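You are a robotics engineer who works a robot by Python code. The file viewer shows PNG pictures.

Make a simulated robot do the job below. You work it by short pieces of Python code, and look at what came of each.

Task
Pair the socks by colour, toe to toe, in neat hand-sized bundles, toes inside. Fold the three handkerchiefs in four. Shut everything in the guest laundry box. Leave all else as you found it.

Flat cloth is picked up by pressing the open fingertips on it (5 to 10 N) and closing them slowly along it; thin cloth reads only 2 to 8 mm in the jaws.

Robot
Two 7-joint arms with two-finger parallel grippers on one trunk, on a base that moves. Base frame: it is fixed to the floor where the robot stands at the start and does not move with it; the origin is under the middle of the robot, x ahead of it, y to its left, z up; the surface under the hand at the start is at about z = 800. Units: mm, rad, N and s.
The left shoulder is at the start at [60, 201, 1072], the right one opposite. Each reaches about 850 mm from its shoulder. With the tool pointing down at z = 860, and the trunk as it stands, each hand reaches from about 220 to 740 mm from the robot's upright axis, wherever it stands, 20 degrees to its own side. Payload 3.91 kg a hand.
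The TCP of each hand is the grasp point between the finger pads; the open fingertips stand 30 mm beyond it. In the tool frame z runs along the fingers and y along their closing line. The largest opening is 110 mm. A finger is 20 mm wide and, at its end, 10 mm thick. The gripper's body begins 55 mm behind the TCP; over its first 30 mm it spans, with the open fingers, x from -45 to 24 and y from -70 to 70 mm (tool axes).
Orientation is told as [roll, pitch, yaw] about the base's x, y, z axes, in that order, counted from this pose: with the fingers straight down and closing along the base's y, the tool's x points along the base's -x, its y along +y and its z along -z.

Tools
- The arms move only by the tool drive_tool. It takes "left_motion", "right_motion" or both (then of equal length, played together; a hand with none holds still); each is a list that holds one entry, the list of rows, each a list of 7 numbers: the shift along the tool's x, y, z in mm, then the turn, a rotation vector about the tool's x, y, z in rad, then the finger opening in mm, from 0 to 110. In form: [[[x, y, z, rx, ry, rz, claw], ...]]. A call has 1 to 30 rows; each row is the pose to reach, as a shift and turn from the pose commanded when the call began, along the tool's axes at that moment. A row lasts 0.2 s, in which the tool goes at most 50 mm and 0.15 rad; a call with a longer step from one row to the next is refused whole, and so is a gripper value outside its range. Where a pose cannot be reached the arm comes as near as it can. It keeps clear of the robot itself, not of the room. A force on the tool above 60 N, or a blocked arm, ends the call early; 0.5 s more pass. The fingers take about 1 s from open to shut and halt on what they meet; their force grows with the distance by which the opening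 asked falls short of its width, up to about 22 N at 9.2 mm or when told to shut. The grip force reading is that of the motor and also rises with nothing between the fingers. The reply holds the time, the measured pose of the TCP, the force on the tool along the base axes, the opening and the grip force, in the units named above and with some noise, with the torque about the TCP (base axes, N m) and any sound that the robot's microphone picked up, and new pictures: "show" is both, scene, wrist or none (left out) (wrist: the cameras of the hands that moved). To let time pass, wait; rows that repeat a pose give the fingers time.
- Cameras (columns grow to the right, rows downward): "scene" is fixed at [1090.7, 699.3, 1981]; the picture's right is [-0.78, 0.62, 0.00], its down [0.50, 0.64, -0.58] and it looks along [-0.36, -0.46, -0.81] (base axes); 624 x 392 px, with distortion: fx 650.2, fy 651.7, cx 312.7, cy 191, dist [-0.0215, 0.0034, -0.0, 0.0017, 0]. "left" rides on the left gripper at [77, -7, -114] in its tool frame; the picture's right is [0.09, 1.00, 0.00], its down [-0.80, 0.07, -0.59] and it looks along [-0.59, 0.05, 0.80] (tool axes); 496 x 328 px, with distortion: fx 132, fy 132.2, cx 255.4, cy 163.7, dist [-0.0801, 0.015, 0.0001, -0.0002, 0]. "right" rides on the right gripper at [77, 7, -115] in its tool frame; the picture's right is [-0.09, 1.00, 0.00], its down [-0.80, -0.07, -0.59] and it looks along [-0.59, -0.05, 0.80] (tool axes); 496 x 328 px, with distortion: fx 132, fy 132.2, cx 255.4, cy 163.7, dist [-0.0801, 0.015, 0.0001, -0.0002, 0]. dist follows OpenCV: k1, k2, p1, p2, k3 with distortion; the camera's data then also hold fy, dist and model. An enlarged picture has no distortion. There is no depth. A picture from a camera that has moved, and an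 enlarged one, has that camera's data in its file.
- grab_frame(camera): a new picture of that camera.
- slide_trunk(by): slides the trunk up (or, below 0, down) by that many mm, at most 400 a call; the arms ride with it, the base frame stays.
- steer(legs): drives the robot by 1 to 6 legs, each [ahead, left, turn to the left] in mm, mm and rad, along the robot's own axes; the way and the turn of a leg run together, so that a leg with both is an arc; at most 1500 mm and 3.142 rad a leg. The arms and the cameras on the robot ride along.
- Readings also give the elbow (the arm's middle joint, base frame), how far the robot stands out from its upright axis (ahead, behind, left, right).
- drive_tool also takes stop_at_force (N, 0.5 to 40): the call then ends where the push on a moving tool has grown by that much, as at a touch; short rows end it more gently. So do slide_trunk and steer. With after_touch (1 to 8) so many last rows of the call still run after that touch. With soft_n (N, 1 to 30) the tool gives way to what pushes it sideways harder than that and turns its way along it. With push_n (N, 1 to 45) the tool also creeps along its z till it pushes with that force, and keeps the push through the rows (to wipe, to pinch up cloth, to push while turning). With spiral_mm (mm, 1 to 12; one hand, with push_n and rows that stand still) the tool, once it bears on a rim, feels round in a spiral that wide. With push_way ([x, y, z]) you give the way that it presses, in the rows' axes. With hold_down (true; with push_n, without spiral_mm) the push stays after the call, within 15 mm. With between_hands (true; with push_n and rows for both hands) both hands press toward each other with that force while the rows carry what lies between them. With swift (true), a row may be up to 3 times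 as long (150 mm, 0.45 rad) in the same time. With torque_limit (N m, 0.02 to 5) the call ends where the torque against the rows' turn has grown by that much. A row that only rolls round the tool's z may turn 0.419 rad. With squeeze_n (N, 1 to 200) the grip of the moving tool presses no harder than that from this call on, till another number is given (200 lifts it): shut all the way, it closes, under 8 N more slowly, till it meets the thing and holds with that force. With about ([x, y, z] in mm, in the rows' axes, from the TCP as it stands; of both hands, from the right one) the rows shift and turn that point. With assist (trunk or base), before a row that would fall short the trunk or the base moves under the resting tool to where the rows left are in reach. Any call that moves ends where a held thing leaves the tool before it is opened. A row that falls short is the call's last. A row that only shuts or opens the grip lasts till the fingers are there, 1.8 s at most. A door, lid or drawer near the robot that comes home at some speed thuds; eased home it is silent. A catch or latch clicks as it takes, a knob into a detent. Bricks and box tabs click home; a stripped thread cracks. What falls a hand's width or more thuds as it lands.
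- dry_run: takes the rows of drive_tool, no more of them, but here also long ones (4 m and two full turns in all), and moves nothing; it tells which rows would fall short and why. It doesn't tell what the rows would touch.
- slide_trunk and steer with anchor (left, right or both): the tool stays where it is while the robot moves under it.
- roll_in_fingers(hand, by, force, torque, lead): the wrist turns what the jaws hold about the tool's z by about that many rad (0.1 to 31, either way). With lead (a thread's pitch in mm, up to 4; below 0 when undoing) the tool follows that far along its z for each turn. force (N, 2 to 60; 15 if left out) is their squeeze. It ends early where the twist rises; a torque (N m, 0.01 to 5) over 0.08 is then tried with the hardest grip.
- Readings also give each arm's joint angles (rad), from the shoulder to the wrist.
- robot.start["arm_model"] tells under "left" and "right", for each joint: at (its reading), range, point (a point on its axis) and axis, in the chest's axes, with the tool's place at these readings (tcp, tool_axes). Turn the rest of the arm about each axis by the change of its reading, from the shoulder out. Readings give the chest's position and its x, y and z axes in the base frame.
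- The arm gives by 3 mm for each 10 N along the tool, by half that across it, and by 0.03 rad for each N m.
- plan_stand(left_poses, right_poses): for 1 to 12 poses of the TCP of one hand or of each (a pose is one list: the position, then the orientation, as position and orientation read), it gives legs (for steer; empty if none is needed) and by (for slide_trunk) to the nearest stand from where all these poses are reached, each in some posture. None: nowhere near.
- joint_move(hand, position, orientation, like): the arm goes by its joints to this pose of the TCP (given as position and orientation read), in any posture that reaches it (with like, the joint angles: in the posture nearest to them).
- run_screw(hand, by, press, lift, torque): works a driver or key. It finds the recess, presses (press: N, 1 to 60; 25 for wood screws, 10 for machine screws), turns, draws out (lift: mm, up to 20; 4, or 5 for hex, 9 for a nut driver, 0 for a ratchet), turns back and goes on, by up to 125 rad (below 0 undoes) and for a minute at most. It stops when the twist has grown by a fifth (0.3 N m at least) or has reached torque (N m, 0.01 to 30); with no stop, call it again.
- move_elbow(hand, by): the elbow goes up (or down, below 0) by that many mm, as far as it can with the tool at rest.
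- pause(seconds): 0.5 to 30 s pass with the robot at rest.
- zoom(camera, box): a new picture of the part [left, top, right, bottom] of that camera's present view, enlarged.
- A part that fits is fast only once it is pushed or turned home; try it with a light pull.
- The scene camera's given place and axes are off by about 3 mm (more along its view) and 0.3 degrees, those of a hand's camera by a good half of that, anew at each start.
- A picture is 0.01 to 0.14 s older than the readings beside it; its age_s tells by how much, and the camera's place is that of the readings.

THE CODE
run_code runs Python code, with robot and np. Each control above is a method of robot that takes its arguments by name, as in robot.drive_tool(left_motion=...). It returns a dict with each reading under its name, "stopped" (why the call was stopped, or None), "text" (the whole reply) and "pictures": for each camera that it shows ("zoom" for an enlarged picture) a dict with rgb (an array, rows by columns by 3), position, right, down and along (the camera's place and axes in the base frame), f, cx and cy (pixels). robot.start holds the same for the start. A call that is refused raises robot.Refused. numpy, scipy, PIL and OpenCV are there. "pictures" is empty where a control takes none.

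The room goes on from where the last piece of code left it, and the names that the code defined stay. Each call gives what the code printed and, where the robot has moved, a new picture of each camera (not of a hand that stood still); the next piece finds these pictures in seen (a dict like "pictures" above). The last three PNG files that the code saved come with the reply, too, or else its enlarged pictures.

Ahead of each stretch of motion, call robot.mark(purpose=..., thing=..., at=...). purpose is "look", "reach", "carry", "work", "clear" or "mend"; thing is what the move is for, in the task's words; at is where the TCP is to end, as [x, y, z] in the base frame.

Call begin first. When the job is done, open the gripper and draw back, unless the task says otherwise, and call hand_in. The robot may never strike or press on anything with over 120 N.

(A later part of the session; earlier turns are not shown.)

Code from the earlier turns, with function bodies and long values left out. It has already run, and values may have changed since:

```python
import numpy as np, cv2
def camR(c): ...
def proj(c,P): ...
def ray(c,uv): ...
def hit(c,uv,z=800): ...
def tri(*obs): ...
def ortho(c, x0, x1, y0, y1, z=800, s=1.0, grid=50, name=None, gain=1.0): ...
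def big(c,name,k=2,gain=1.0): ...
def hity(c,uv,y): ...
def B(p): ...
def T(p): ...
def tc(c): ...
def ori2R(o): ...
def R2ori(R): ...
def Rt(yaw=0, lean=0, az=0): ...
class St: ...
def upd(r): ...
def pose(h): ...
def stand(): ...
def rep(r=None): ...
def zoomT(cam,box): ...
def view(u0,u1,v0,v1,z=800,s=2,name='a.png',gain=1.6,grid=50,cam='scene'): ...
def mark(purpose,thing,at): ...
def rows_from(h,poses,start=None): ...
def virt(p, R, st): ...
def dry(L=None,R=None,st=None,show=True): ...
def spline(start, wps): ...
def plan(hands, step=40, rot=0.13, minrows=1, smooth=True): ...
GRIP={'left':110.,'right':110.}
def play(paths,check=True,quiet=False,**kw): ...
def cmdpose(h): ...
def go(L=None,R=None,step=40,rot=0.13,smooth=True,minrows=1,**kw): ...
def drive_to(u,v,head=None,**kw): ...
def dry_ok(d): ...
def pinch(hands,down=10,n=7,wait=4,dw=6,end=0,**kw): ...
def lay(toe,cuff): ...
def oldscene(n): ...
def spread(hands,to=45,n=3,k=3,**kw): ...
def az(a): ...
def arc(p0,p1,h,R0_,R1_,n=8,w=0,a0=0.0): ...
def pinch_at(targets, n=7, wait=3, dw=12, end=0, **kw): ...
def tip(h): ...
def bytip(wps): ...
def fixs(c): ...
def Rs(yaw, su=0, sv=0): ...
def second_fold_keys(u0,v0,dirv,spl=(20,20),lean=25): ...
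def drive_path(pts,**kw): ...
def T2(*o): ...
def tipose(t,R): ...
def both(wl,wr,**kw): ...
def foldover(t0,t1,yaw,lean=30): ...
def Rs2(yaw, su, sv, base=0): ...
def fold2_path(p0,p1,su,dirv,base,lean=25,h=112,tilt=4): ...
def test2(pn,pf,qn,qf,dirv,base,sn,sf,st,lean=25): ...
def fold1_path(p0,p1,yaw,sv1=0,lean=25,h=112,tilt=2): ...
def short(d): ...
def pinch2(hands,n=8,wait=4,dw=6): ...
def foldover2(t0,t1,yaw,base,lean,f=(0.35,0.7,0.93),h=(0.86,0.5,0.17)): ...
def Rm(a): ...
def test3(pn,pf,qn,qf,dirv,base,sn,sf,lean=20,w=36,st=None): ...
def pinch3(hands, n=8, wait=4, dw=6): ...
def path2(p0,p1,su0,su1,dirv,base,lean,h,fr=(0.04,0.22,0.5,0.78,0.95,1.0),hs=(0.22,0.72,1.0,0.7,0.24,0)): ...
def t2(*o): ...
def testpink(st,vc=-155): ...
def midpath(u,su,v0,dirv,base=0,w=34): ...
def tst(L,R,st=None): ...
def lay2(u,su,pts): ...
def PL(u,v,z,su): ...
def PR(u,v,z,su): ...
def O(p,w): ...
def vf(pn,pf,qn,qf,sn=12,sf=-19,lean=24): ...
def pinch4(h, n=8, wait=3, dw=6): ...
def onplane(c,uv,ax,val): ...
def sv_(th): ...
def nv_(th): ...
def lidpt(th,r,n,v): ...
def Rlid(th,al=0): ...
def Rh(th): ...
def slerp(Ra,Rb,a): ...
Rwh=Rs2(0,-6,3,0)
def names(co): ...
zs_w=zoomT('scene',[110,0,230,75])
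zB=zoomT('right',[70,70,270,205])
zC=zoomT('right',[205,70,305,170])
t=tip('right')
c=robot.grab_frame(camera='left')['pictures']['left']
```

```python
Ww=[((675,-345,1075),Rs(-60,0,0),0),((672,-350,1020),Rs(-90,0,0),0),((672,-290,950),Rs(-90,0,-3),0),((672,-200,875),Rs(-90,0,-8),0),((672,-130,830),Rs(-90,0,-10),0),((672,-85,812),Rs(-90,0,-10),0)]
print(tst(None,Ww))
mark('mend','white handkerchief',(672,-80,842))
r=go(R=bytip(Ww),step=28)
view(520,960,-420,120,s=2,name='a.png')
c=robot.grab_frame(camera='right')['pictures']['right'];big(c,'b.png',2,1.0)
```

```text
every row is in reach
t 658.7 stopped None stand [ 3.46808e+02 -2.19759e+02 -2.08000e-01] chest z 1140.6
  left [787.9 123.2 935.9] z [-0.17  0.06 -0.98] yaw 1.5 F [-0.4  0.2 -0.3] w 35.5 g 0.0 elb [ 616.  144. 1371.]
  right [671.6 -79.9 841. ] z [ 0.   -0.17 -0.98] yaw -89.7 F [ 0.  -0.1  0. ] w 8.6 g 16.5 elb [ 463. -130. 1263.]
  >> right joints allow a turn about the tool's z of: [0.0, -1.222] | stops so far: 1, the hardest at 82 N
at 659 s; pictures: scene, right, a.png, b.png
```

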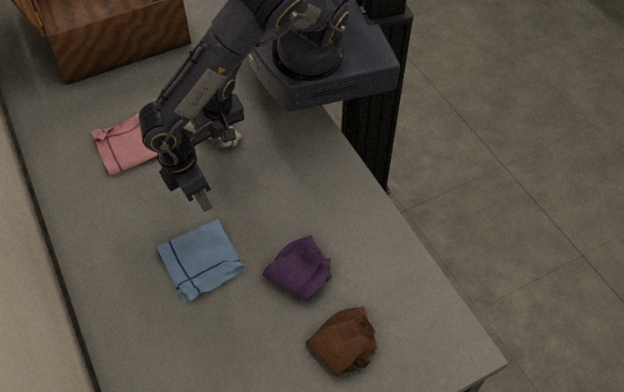

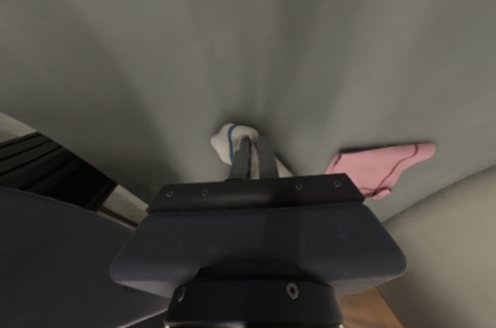

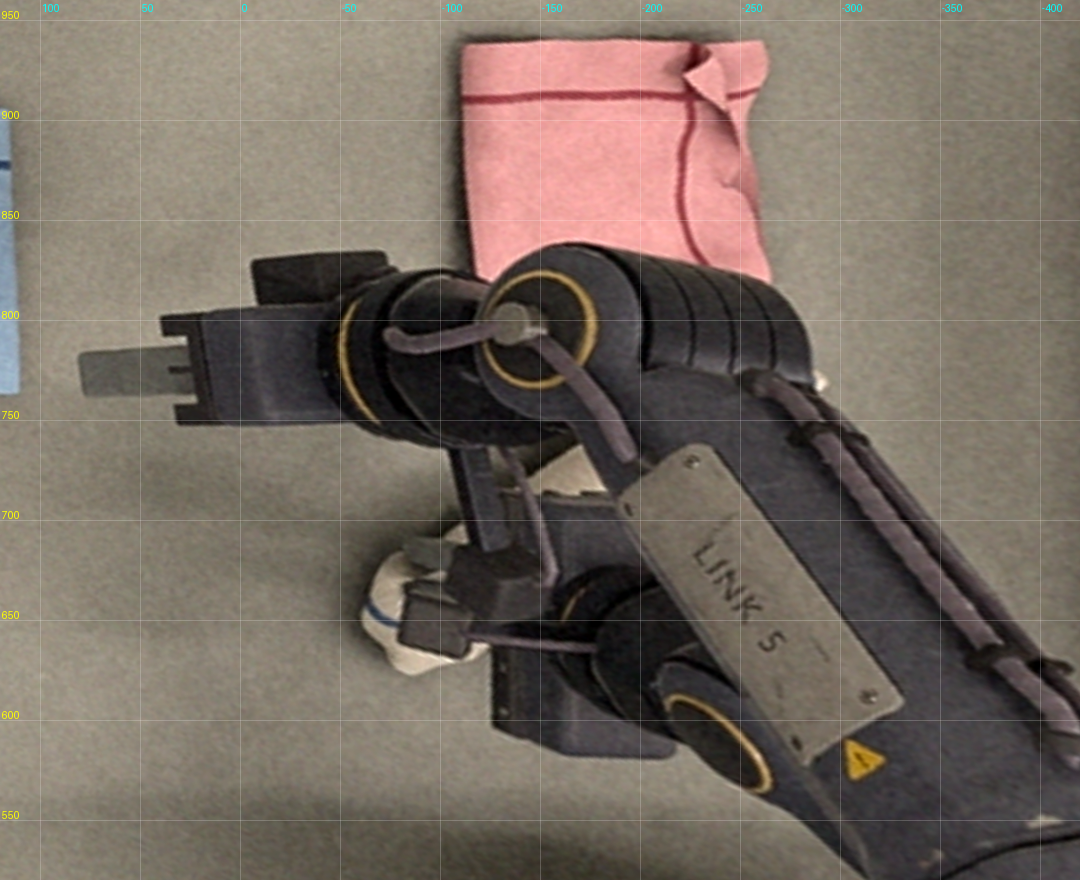

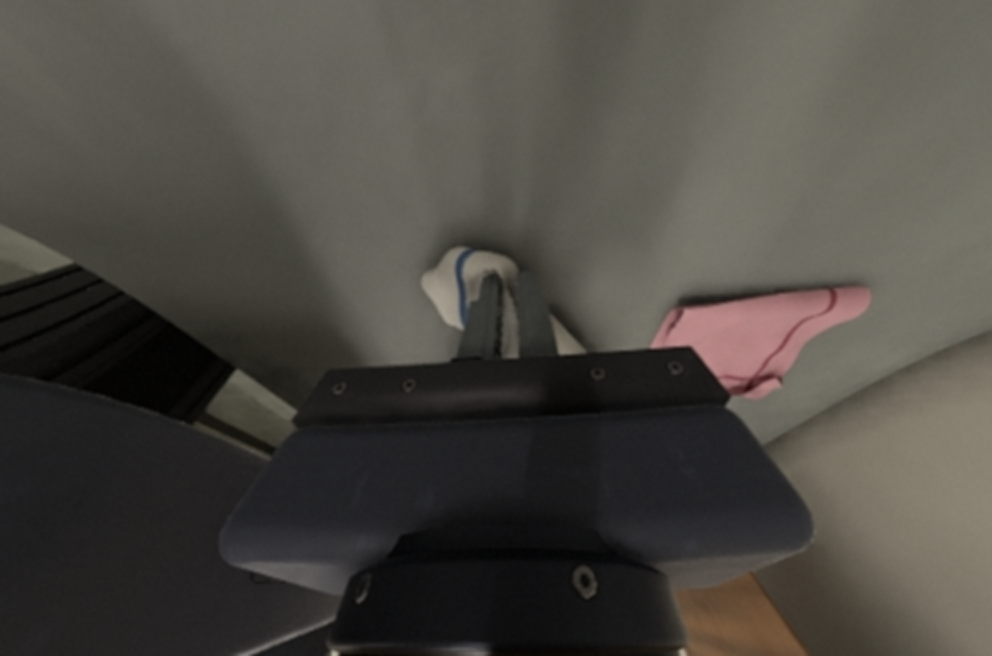

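```python
mark('clear','white handkerchief',(690,-85,930))
r=go(R=bytip([((672,-85,813),Rs(-90,0,-10),36)]),minrows=3,quiet=True)
Rpk=Rs2(0,0,-3,3.5);Rbl=Rs2(0,0,3,1.5)
Rw=[((674,-83,880),Rs(-80,0,-6),38),((770,-115,915),Rs(-35,0,-3),40),((858,-135,870),Rpk,40)]
Lw=[((795,126,900),Rs2(0,-6,3,1.5),38),((812,130,888),Rs2(0,-3,3,1.5),40),((828,132,870),Rbl,40)]
print(tst(Lw,Rw))
mark('reach','pink and blue handkerchiefs',(858,-135,900))
r=both(Lw,Rw,step=35);GRIP['left']=GRIP['right']=40
view(760,960,-290,-60,s=3,name='a.png',cam='right',gain=1.0)
view(730,930,60,290,s=3,name='b.png',cam='left',gain=1.1)
view(520,960,-420,120,s=2,name='c.png')
```

```text
every row is in reach
t 663.5 stopped None stand [ 3.46827e+02 -2.19858e+02 -2.08000e-01] chest z 1140.8
  left [828.1 130.3 899.8] z [ 0.    0.05 -1.  ] yaw 1.5 F [-0.8  0.4 -0.2] w 38.6 g 0.0 elb [ 632.  154. 1349.]
  right [ 858.  -133.4  900.6] z [ 0.   -0.05 -1.  ] yaw 3.8 F [ 0.3 -0.1  0. ] w 38.7 g 0.0 elb [ 621. -250. 1270.]
  >> left joints allow a turn about the tool's z of: [3.491, -4.189] | right joints allow a turn about the tool's z of: [2.793, -3.84] | stops so far: 1, the hardest at 82 N
at 663 s; pictures: scene, right, left, a.png, b.png, c.png
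```

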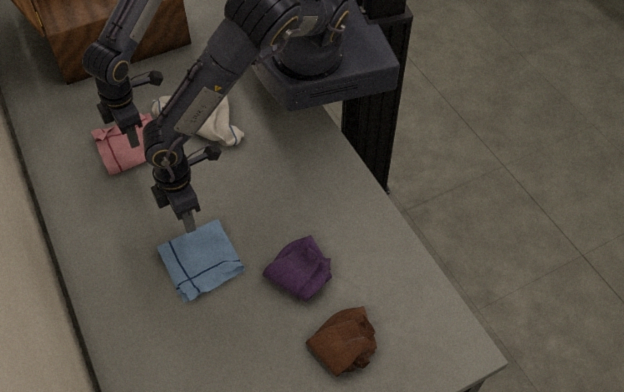

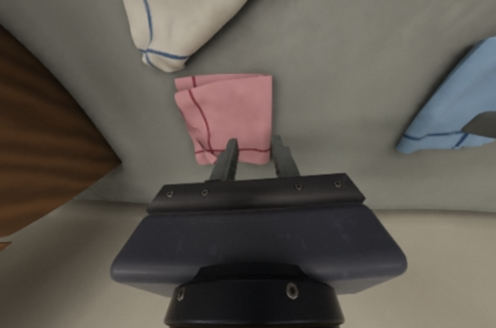

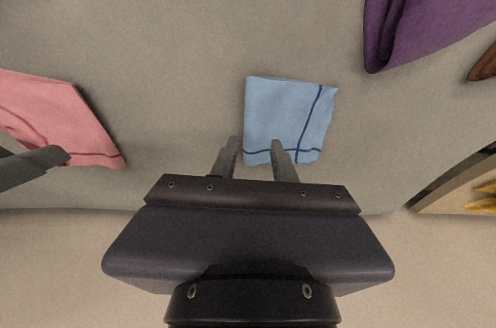

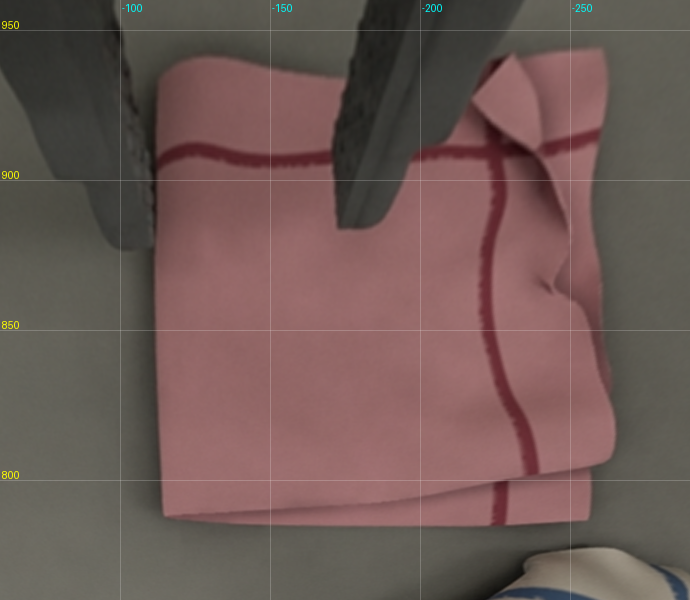

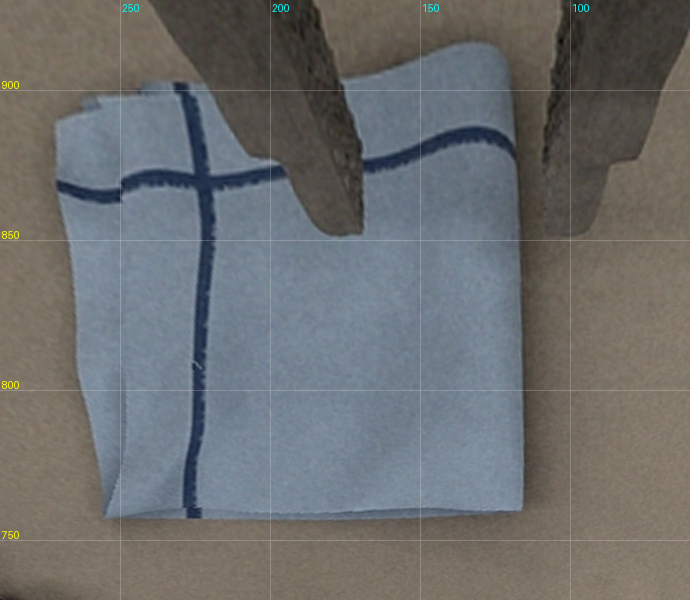

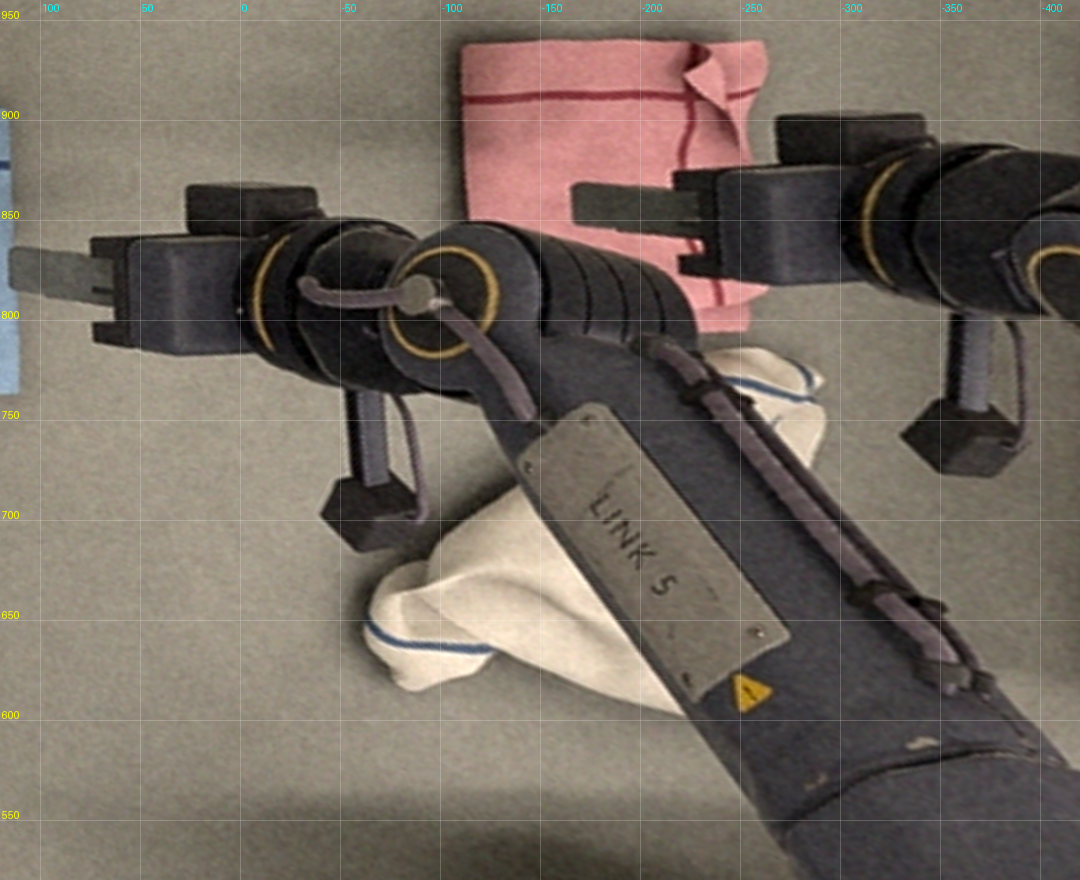

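```python
def pinch5(dirs,w0,shift,n=6,wend=10):
    # dirs: {hand:+1/-1} side (tool y) of the inner finger; the hand follows so that the inner finger barely moves
    k=int(np.ceil((w0-wend)/5));ws=np.linspace(w0,wend,k+1)[1:];ss=np.linspace(0,shift,k+1)
    m={h+'_motion':[[[0,0,0,0,0,0,w0]]*3+[[0,float(d*ss[i]),0,0,0,0,float(ws[i])] for i in range(k)]+[[0,float(d*shift),0,0,0,0,float(wend)]]] for h,d in dirs.items()}
    r=upd(robot.drive_tool(**m,push_n=n));rep(r)
    r=upd(robot.drive_tool(**{h+'_motion':[[[0,0,-0.5,0,0,0,0]]*3] for h in dirs}))
    for h in dirs: GRIP[h]=0
    rep(r);return r
Rpk=Rs2(0,0,-2.5,1.5);Rbl=Rs2(0,0,2.5,1.2)
r=both([((829,135,835),Rbl,46),((829,135,805.5),Rbl,46)],[((858,-130,835),Rpk,46),((858,-130,805.5),Rpk,46)],step=16)
r=pinch5({'left':1,'right':-1},46,11)
c=robot.grab_frame(camera='right')['pictures']['right'];big(c,'a.png',2,1.0)
c=robot.grab_frame(camera='left')['pictures']['left'];big(c,'b.png',2,1.0)
z=zoomT('scene',[70,90,270,310]);big(z,'c.png',2,1.4)
```

```text
t 664.9 stopped None stand [ 3.46827e+02 -2.19858e+02 -2.08000e-01] chest z 1140.8
  left [829.3 133.7 835. ] z [-0.    0.04 -1.  ] yaw 1.0 F [-0.7  0.2  0. ] w 46.6 g 0.1 elb [ 666.  161. 1306.]
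  right [ 857.5 -127.7  835.5] z [ 0.   -0.04 -1.  ] yaw 1.6 F [0. 0. 0.] w 45.8 g 0.1 elb [ 633. -242. 1225.]
  >> left joints allow a turn about the tool's z of: [3.491, -4.189] | right joints allow a turn about the tool's z of: [2.793, -3.84] | stops so far: 1, the hardest at 82 N
t 668.1 stopped None stand [ 3.46827e+02 -2.19858e+02 -2.08000e-01] chest z 1140.8
  left [829.3 144.4 831.7] z [ 0.    0.04 -1.  ] yaw 1.0 F [-0.7 -1.2  5.4] w 11.8 g 2.4 elb [ 664.  166. 1302.]
  right [ 858.7 -138.4  831.3] z [ 0.   -0.04 -1.  ] yaw 1.5 F [0.2 1.6 6.5] w 13.1 g 6.2 elb [ 636. -246. 1226.]
  >> left joints allow a turn about the tool's z of: [3.491, -4.189] | right joints allow a turn about the tool's z of: [2.793, -3.84] | stops so far: 1, the hardest at 82 N
t 669.9 stopped None stand [ 3.46827e+02 -2.19858e+02 -2.08000e-01] chest z 1140.8
  left [829.5 144.2 831.7] z [ 0.    0.04 -1.  ] yaw 1.0 F [-0.6 -1.1  5.1] w 3.5 g 22.0 elb [ 664.  166. 1302.]
  right [ 858.1 -138.9  831.5] z [ 0.01 -0.04 -1.  ] yaw 1.6 F [0.9 0.6 4. ] w 11.2 g 21.8 elb [ 635. -245. 1228.]
  >> left joints allow a turn about the tool's z of: [3.491, -4.189] | right joints allow a turn about the tool's z of: [2.793, -3.84] | stops so far: 1, the hardest at 82 N
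at 670 s; pictures: scene, right, left, a.png, b.png, c.png
```

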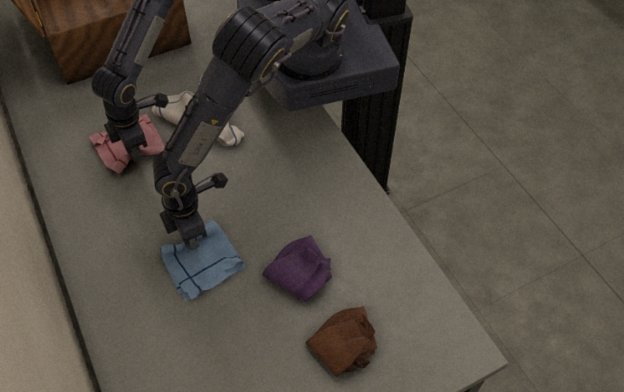

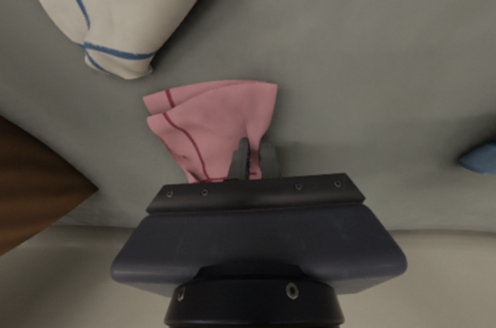

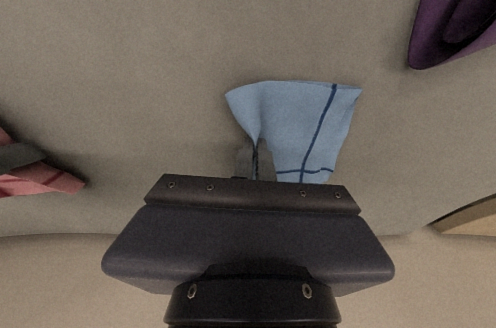

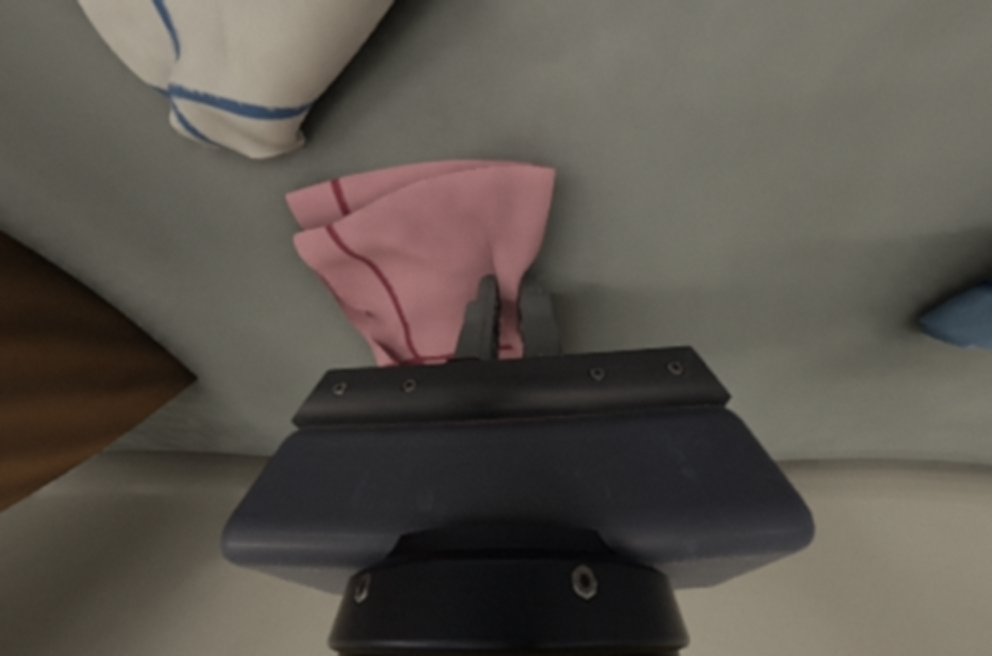

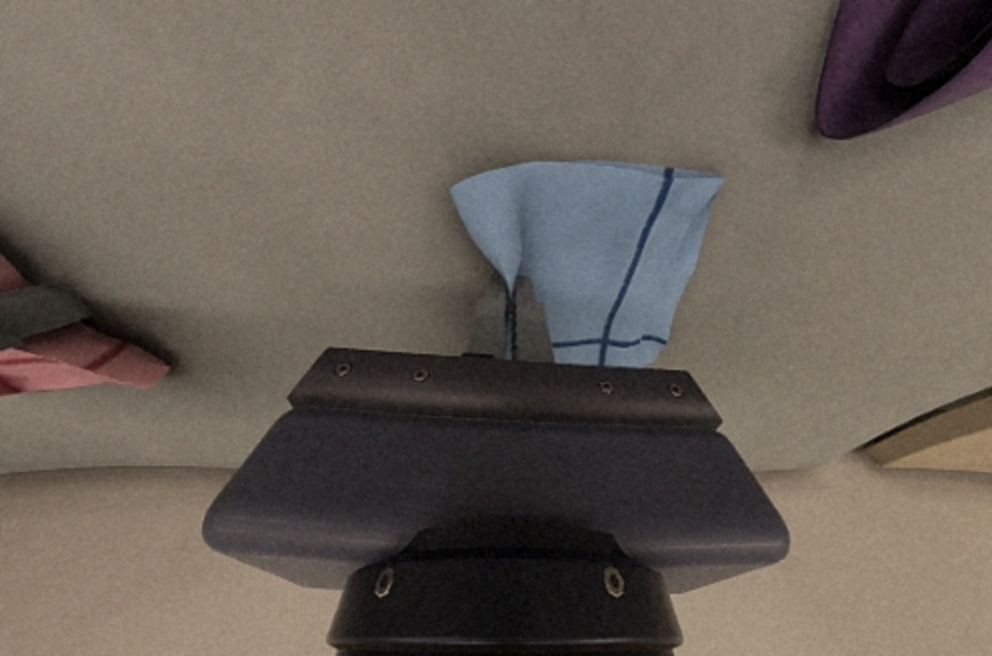

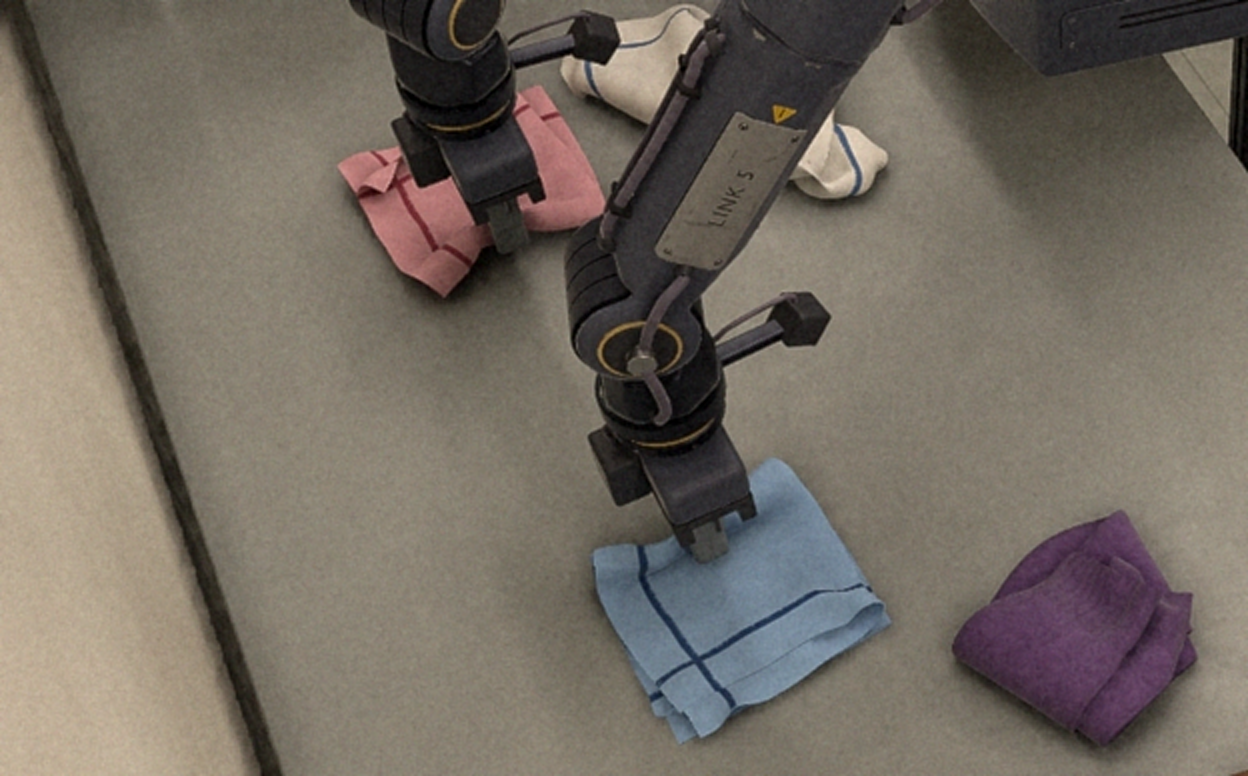

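```python
tl=tip('left');tr=tip('right')
mark('carry','pink and blue handkerchiefs',tr+[0,-5,65])
r=both([(tl+[0,5,35],Rbl,0)],[(tr+[0,-5,35],Rpk,0)],step=12)
z=zoomT('scene',[80,100,180,180]);big(z,'a.png',2,1.5)
z=zoomT('scene',[140,210,250,305]);big(z,'b.png',2,1.5)
z=zoomT('right',[130,60,330,190]);big(z,'c.png',2,1.2)
```

```text
t 671.1 stopped None stand [ 3.46808e+02 -2.19759e+02 -2.08000e-01] chest z 1140.8
  left [828.8 149.6 866.7] z [-0.    0.04 -1.  ] yaw 1.5 F [-0.7  0.2 -0.2] w 3.0 g 21.4 elb [ 644.  167. 1325.]
  right [ 858.7 -144.3  865.8] z [-0.   -0.05 -1.  ] yaw 1.5 F [ 0.2  0.1 -0.2] w 11.0 g 22.4 elb [ 631. -252. 1252.]
  >> left joints allow a turn about the tool's z of: [3.491, -4.189] | right joints allow a turn about the tool's z of: [2.793, -3.84] | stops so far: 1, the hardest at 82 N
at 671 s; pictures: scene, right, left, a.png, b.png, c.png
```

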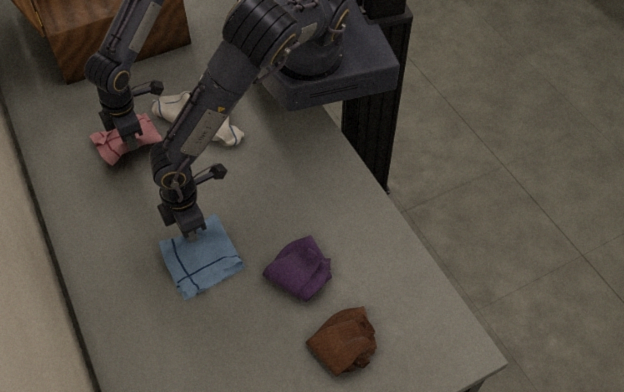

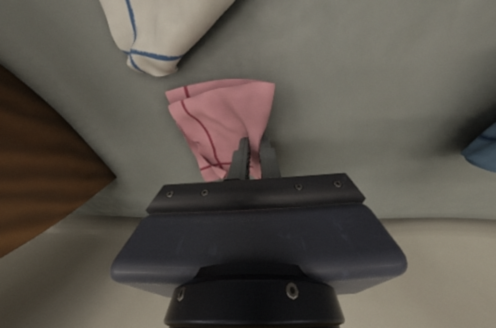

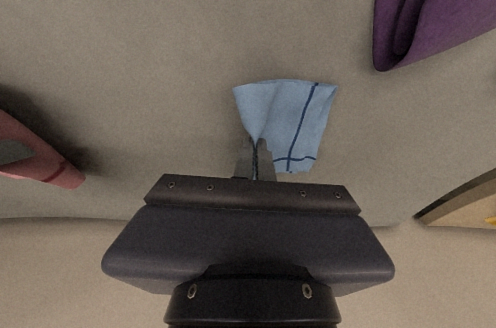

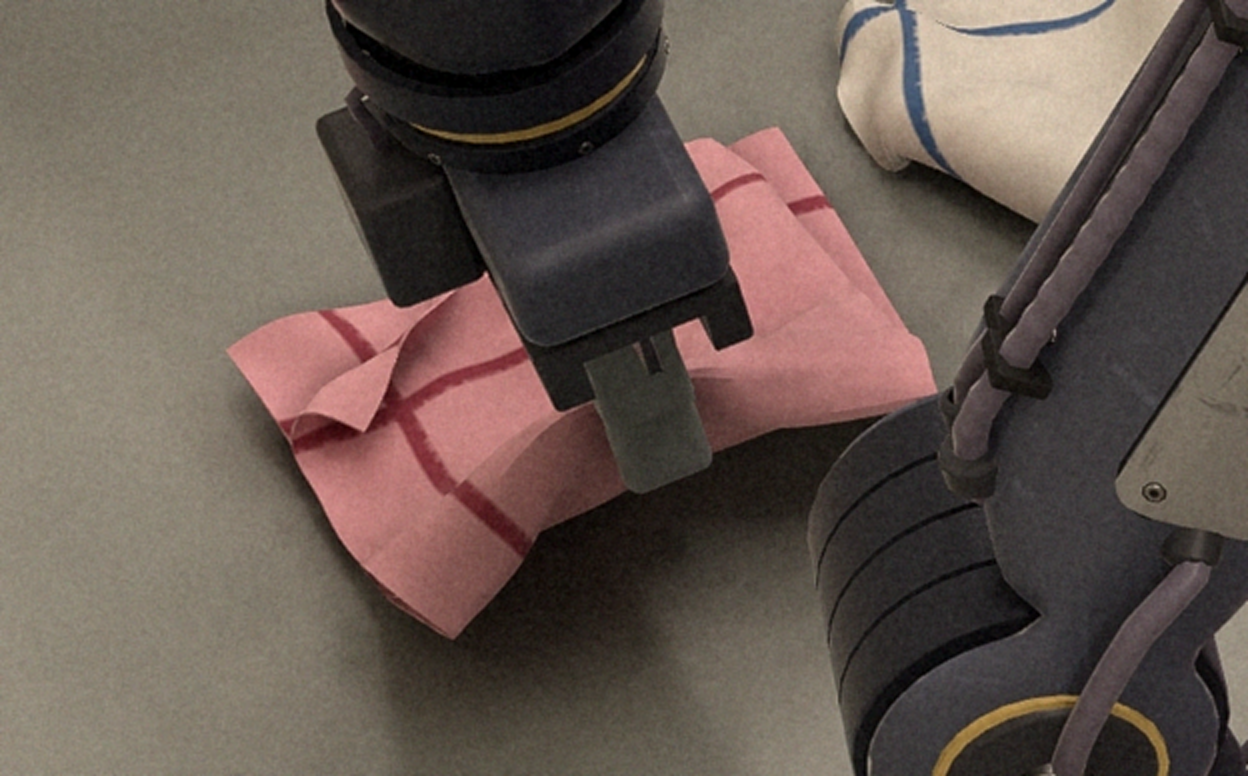

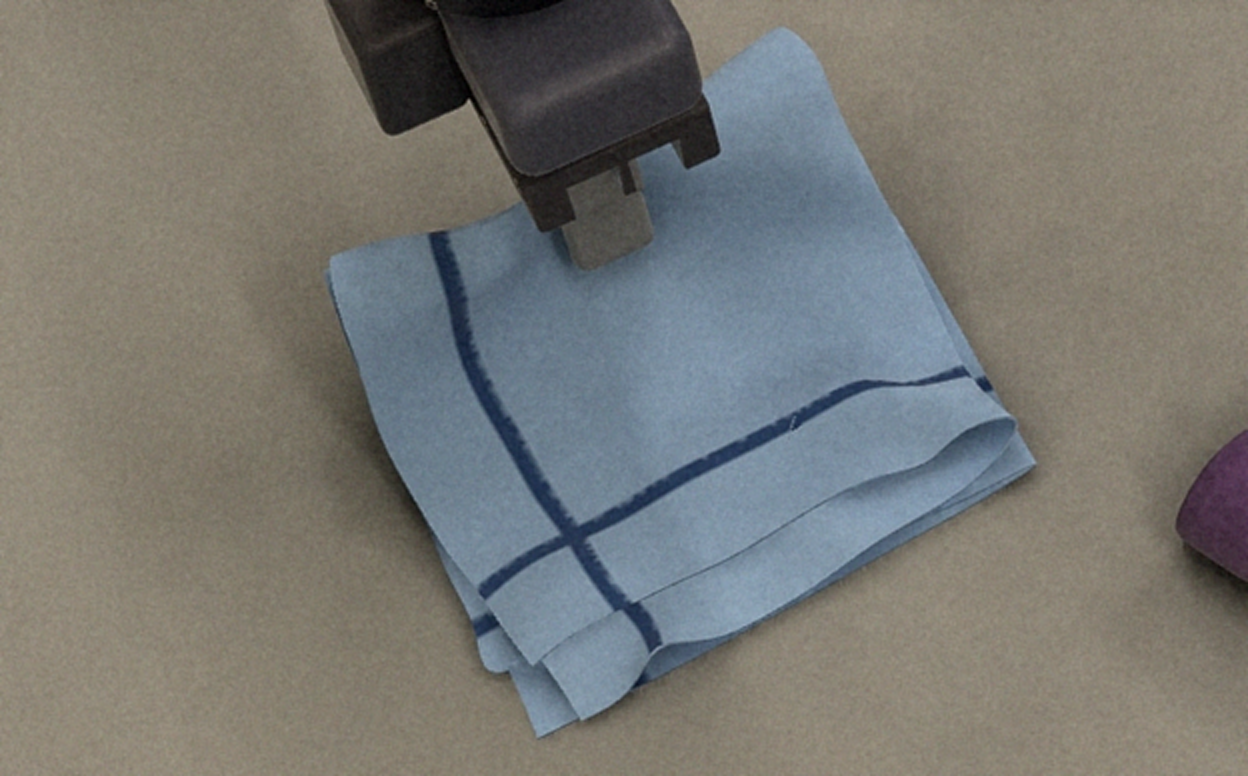

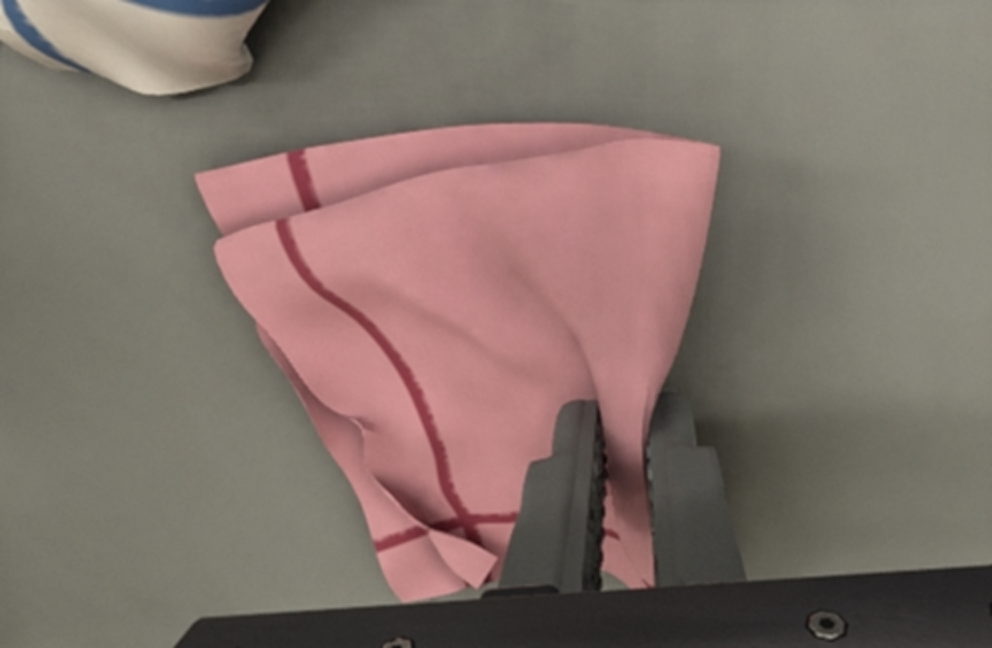

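```python
tl=tip('left');tr=tip('right')
r=both([(tl+[0,25,70],Rbl,0)],[(tr+[0,-25,70],Rpk,0)],step=18)
z=zoomT('scene',[70,80,180,175]);big(z,'a.png',2,1.5)
z=zoomT('scene',[130,200,250,305]);big(z,'b.png',2,1.5)
c=robot.grab_frame(camera='right')['pictures']['right'];big(c,'c.png',2,1.0)
```

```text
t 672.6 stopped None stand [ 3.46827e+02 -2.19858e+02 -2.08000e-01] chest z 1140.7
  left [828.9 174.2 936.7] z [-0.01  0.05 -1.  ] yaw 1.1 F [-0.7  0.4  0.1] w 3.0 g 21.6 elb [ 606.  163. 1363.]
  right [ 859.  -169.4  935. ] z [-0.   -0.04 -1.  ] yaw 1.5 F [ 0.2 -0.1 -0.3] w 11.0 g 22.0 elb [ 617. -275. 1306.]
  >> left joints allow a turn about the tool's z of: [3.316, -4.189] | right joints allow a turn about the tool's z of: [2.967, -3.84] | stops so far: 1, the hardest at 82 N
at 673 s; pictures: scene, right, left, a.png, b.png, c.png
```

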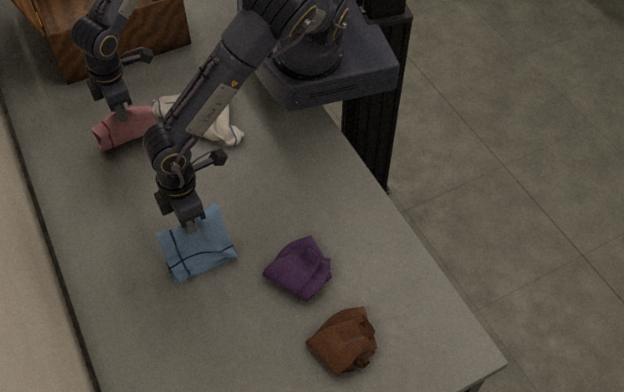

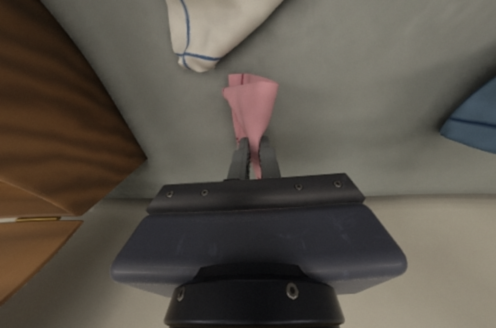

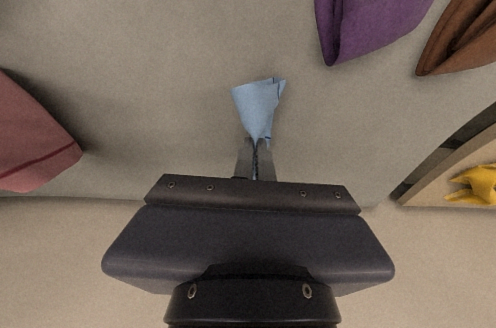

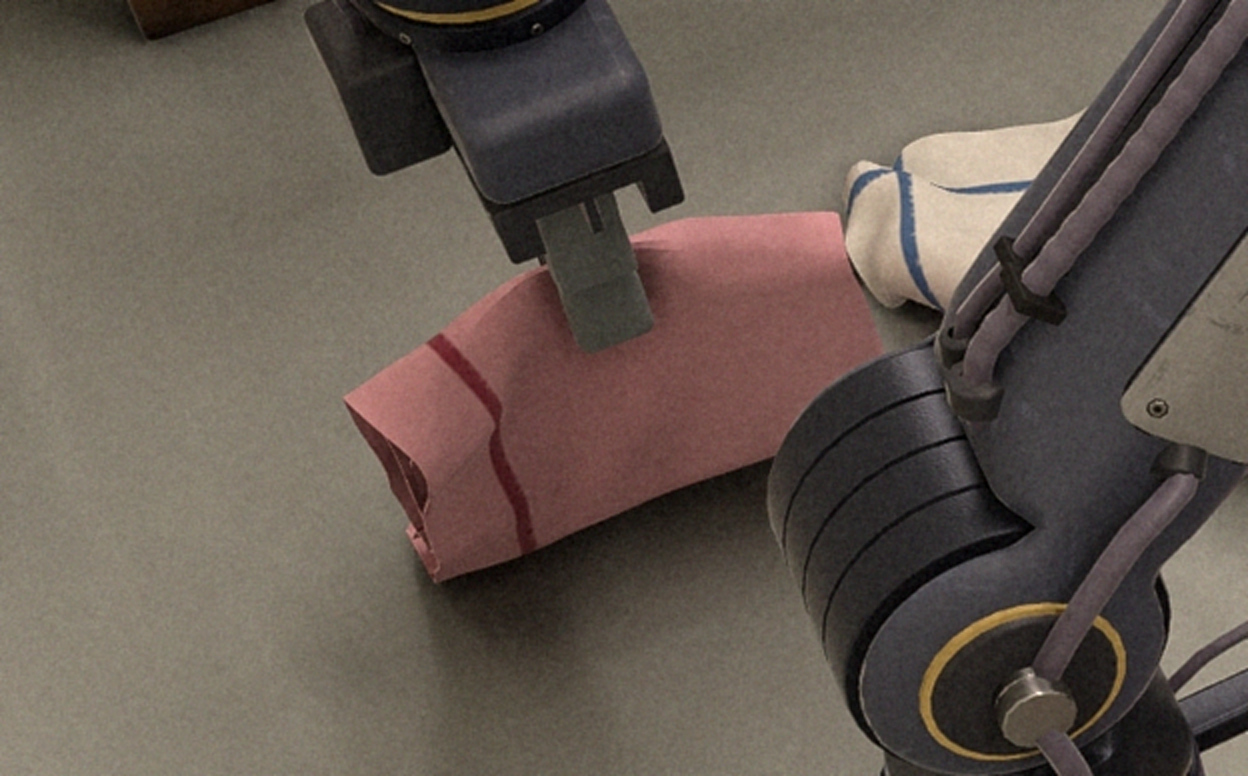

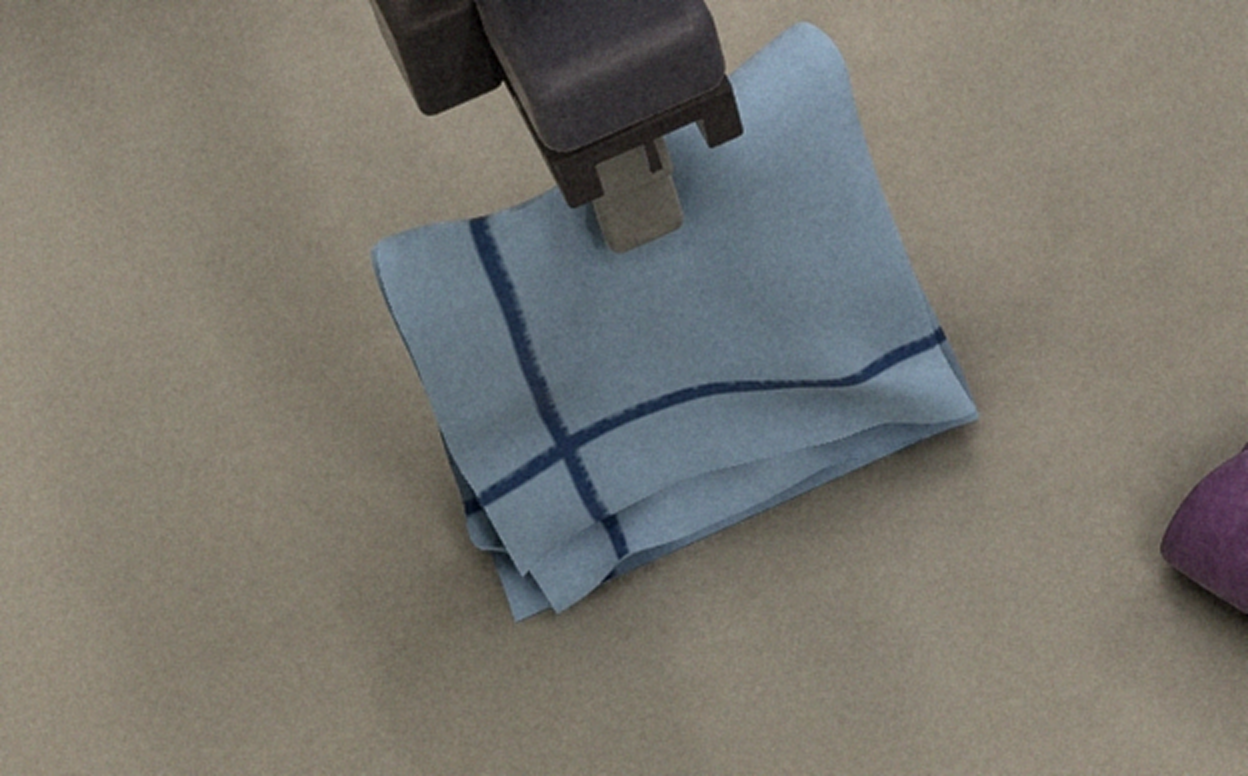

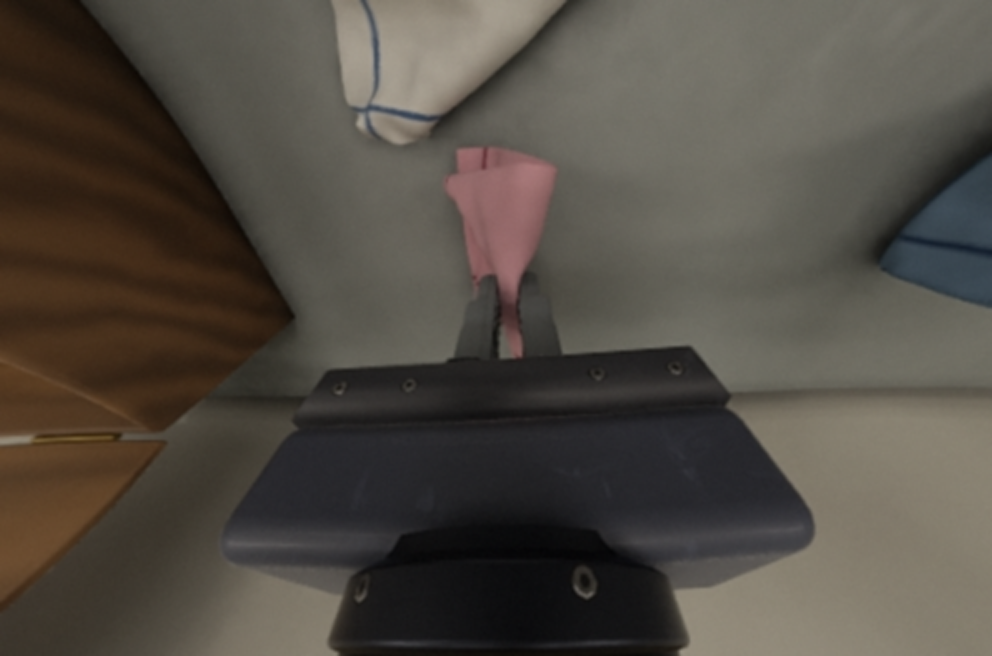

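```python
S2=(347,-400,-0.208)
Pk=[((852,-790,1120),Rs(0,0,0),0),((856,-828,1010),Rs(0,0,-8),0),((856,-832,945),Rs(0,0,-10),0),((856,-790,885),Rs(0,0,-18),0),((856,-745,842),Rs(0,0,-26),0),((856,-712,820),Rs(0,0,-32),0)]
Bl=[((845,-450,1120),Rs(0,0,0),0),((855,-492,1060),Rs(0,0,0),0),((856,-484,945),Rs(0,0,6),0),((856,-525,885),Rs(0,0,14),0),((856,-570,842),Rs(0,0,20),0),((856,-602,820),Rs(0,0,26),0)]
print(tst(None,Pk,S2));print(tst(Bl,None,S2))
print(tst([((830,0,1080),Rs(0,0,0),0),((830,-130,1125),Rs(0,0,0),0)],[((850,-290,1090),Rs(0,0,0),0),((850,-430,1125),Rs(0,0,0),0),((850,-600,1125),Rs(0,0,0),0)][1:]))
print(robot.plan_stand.__doc__ if hasattr(robot.plan_stand,'__doc__') else '')
```

```text
every row is in reach
left: row 1, 2, 3, 4, 5, 6 (row 1: the arm would meet the other arm; short by 231.0 mm and 0.017 rad
every row is in reach
None
at 673 s; pictures: scene
```

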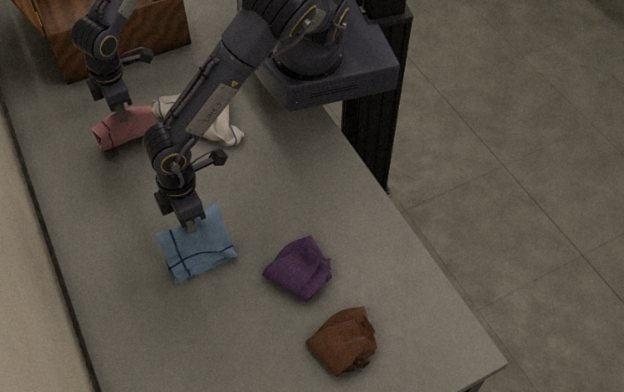

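```python
Raway=[((720,-800,1100),Rs(0,0,0),30)]*6
print(tst(Bl,Raway,S2))
mark('carry','pink and blue handkerchiefs',(852,-790,1150))
Lw=[((829,170,990),Rs(0,0,0),0),((830,60,1090),Rs(0,0,0),0),((830,-140,1120),Rs(0,0,0),0)]
Rw=[((855,-180,1000),Rs(0,0,0),0),((850,-310,1115),Rs(0,0,0),0),((850,-600,1122),Rs(0,0,0),0)]
print(tst(Lw,Rw))
```

```text
every row is in reach
every row is in reach
at 673 s; pictures: scene
```

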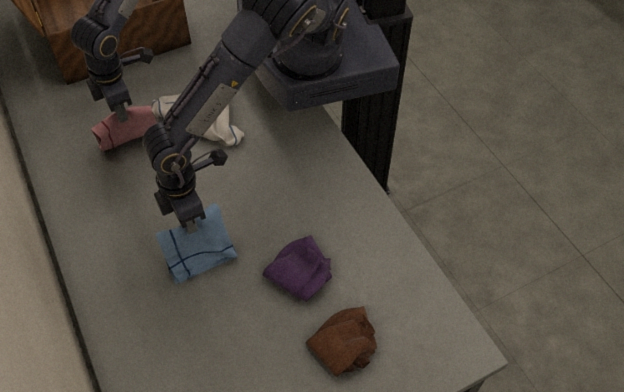

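```python
r=both(Lw,Rw,step=32)
r=drive_to(347,-400,-0.208)
c=robot.grab_frame(camera='right')['pictures']['right'];big(c,'a.png',2,1.0)
c=robot.grab_frame(camera='left')['pictures']['left'];big(c,'b.png',2,1.0)
c=robot.grab_frame(camera='scene')['pictures']['scene'];big(c,'c.png',2,1.3)
```

```text
t 677.7 stopped None stand [ 3.46827e+02 -2.19858e+02 -2.08000e-01] chest z 1139.9
  left [ 828.9 -140.  1149.4] z [ 0.01 -0.   -1.  ] yaw 0.1 F [-0.7  0.3 -0.1] w 3.0 g 21.9 elb [ 602.   69. 1421.]
  right [ 848.2 -601.5 1152.6] z [-0. -0. -1.] yaw -0.1 F [ 0.3  0.1 -0.2] w 10.9 g 22.0 elb [ 553. -504. 1411.]
  >> left joints allow a turn about the tool's z of: [4.189, -2.443] | right joints allow a turn about the tool's z of: [3.84, -2.967] | stops so far: 1, the hardest at 82 N
t 680.0 stopped None stand [ 3.45485e+02 -4.03182e+02 -1.91000e-01] chest z 1139.9
  left [ 831.6 -323.  1149.5] z [ 0.01  0.   -1.  ] yaw 0.1 F [-0.5  0.2 -0.5] w 3.2 g 21.7 elb [ 605. -113. 1421.]
  right [ 850.8 -784.6 1152.3] z [-0. -0. -1.] yaw -0.1 F [ 0.2 -0.2 -0.4] w 10.9 g 21.9 elb [ 556. -685. 1411.]
  >> stops so far: 1, the hardest at 82 N
at 683 s; pictures: scene, right, left, a.png, b.png, c.png
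```

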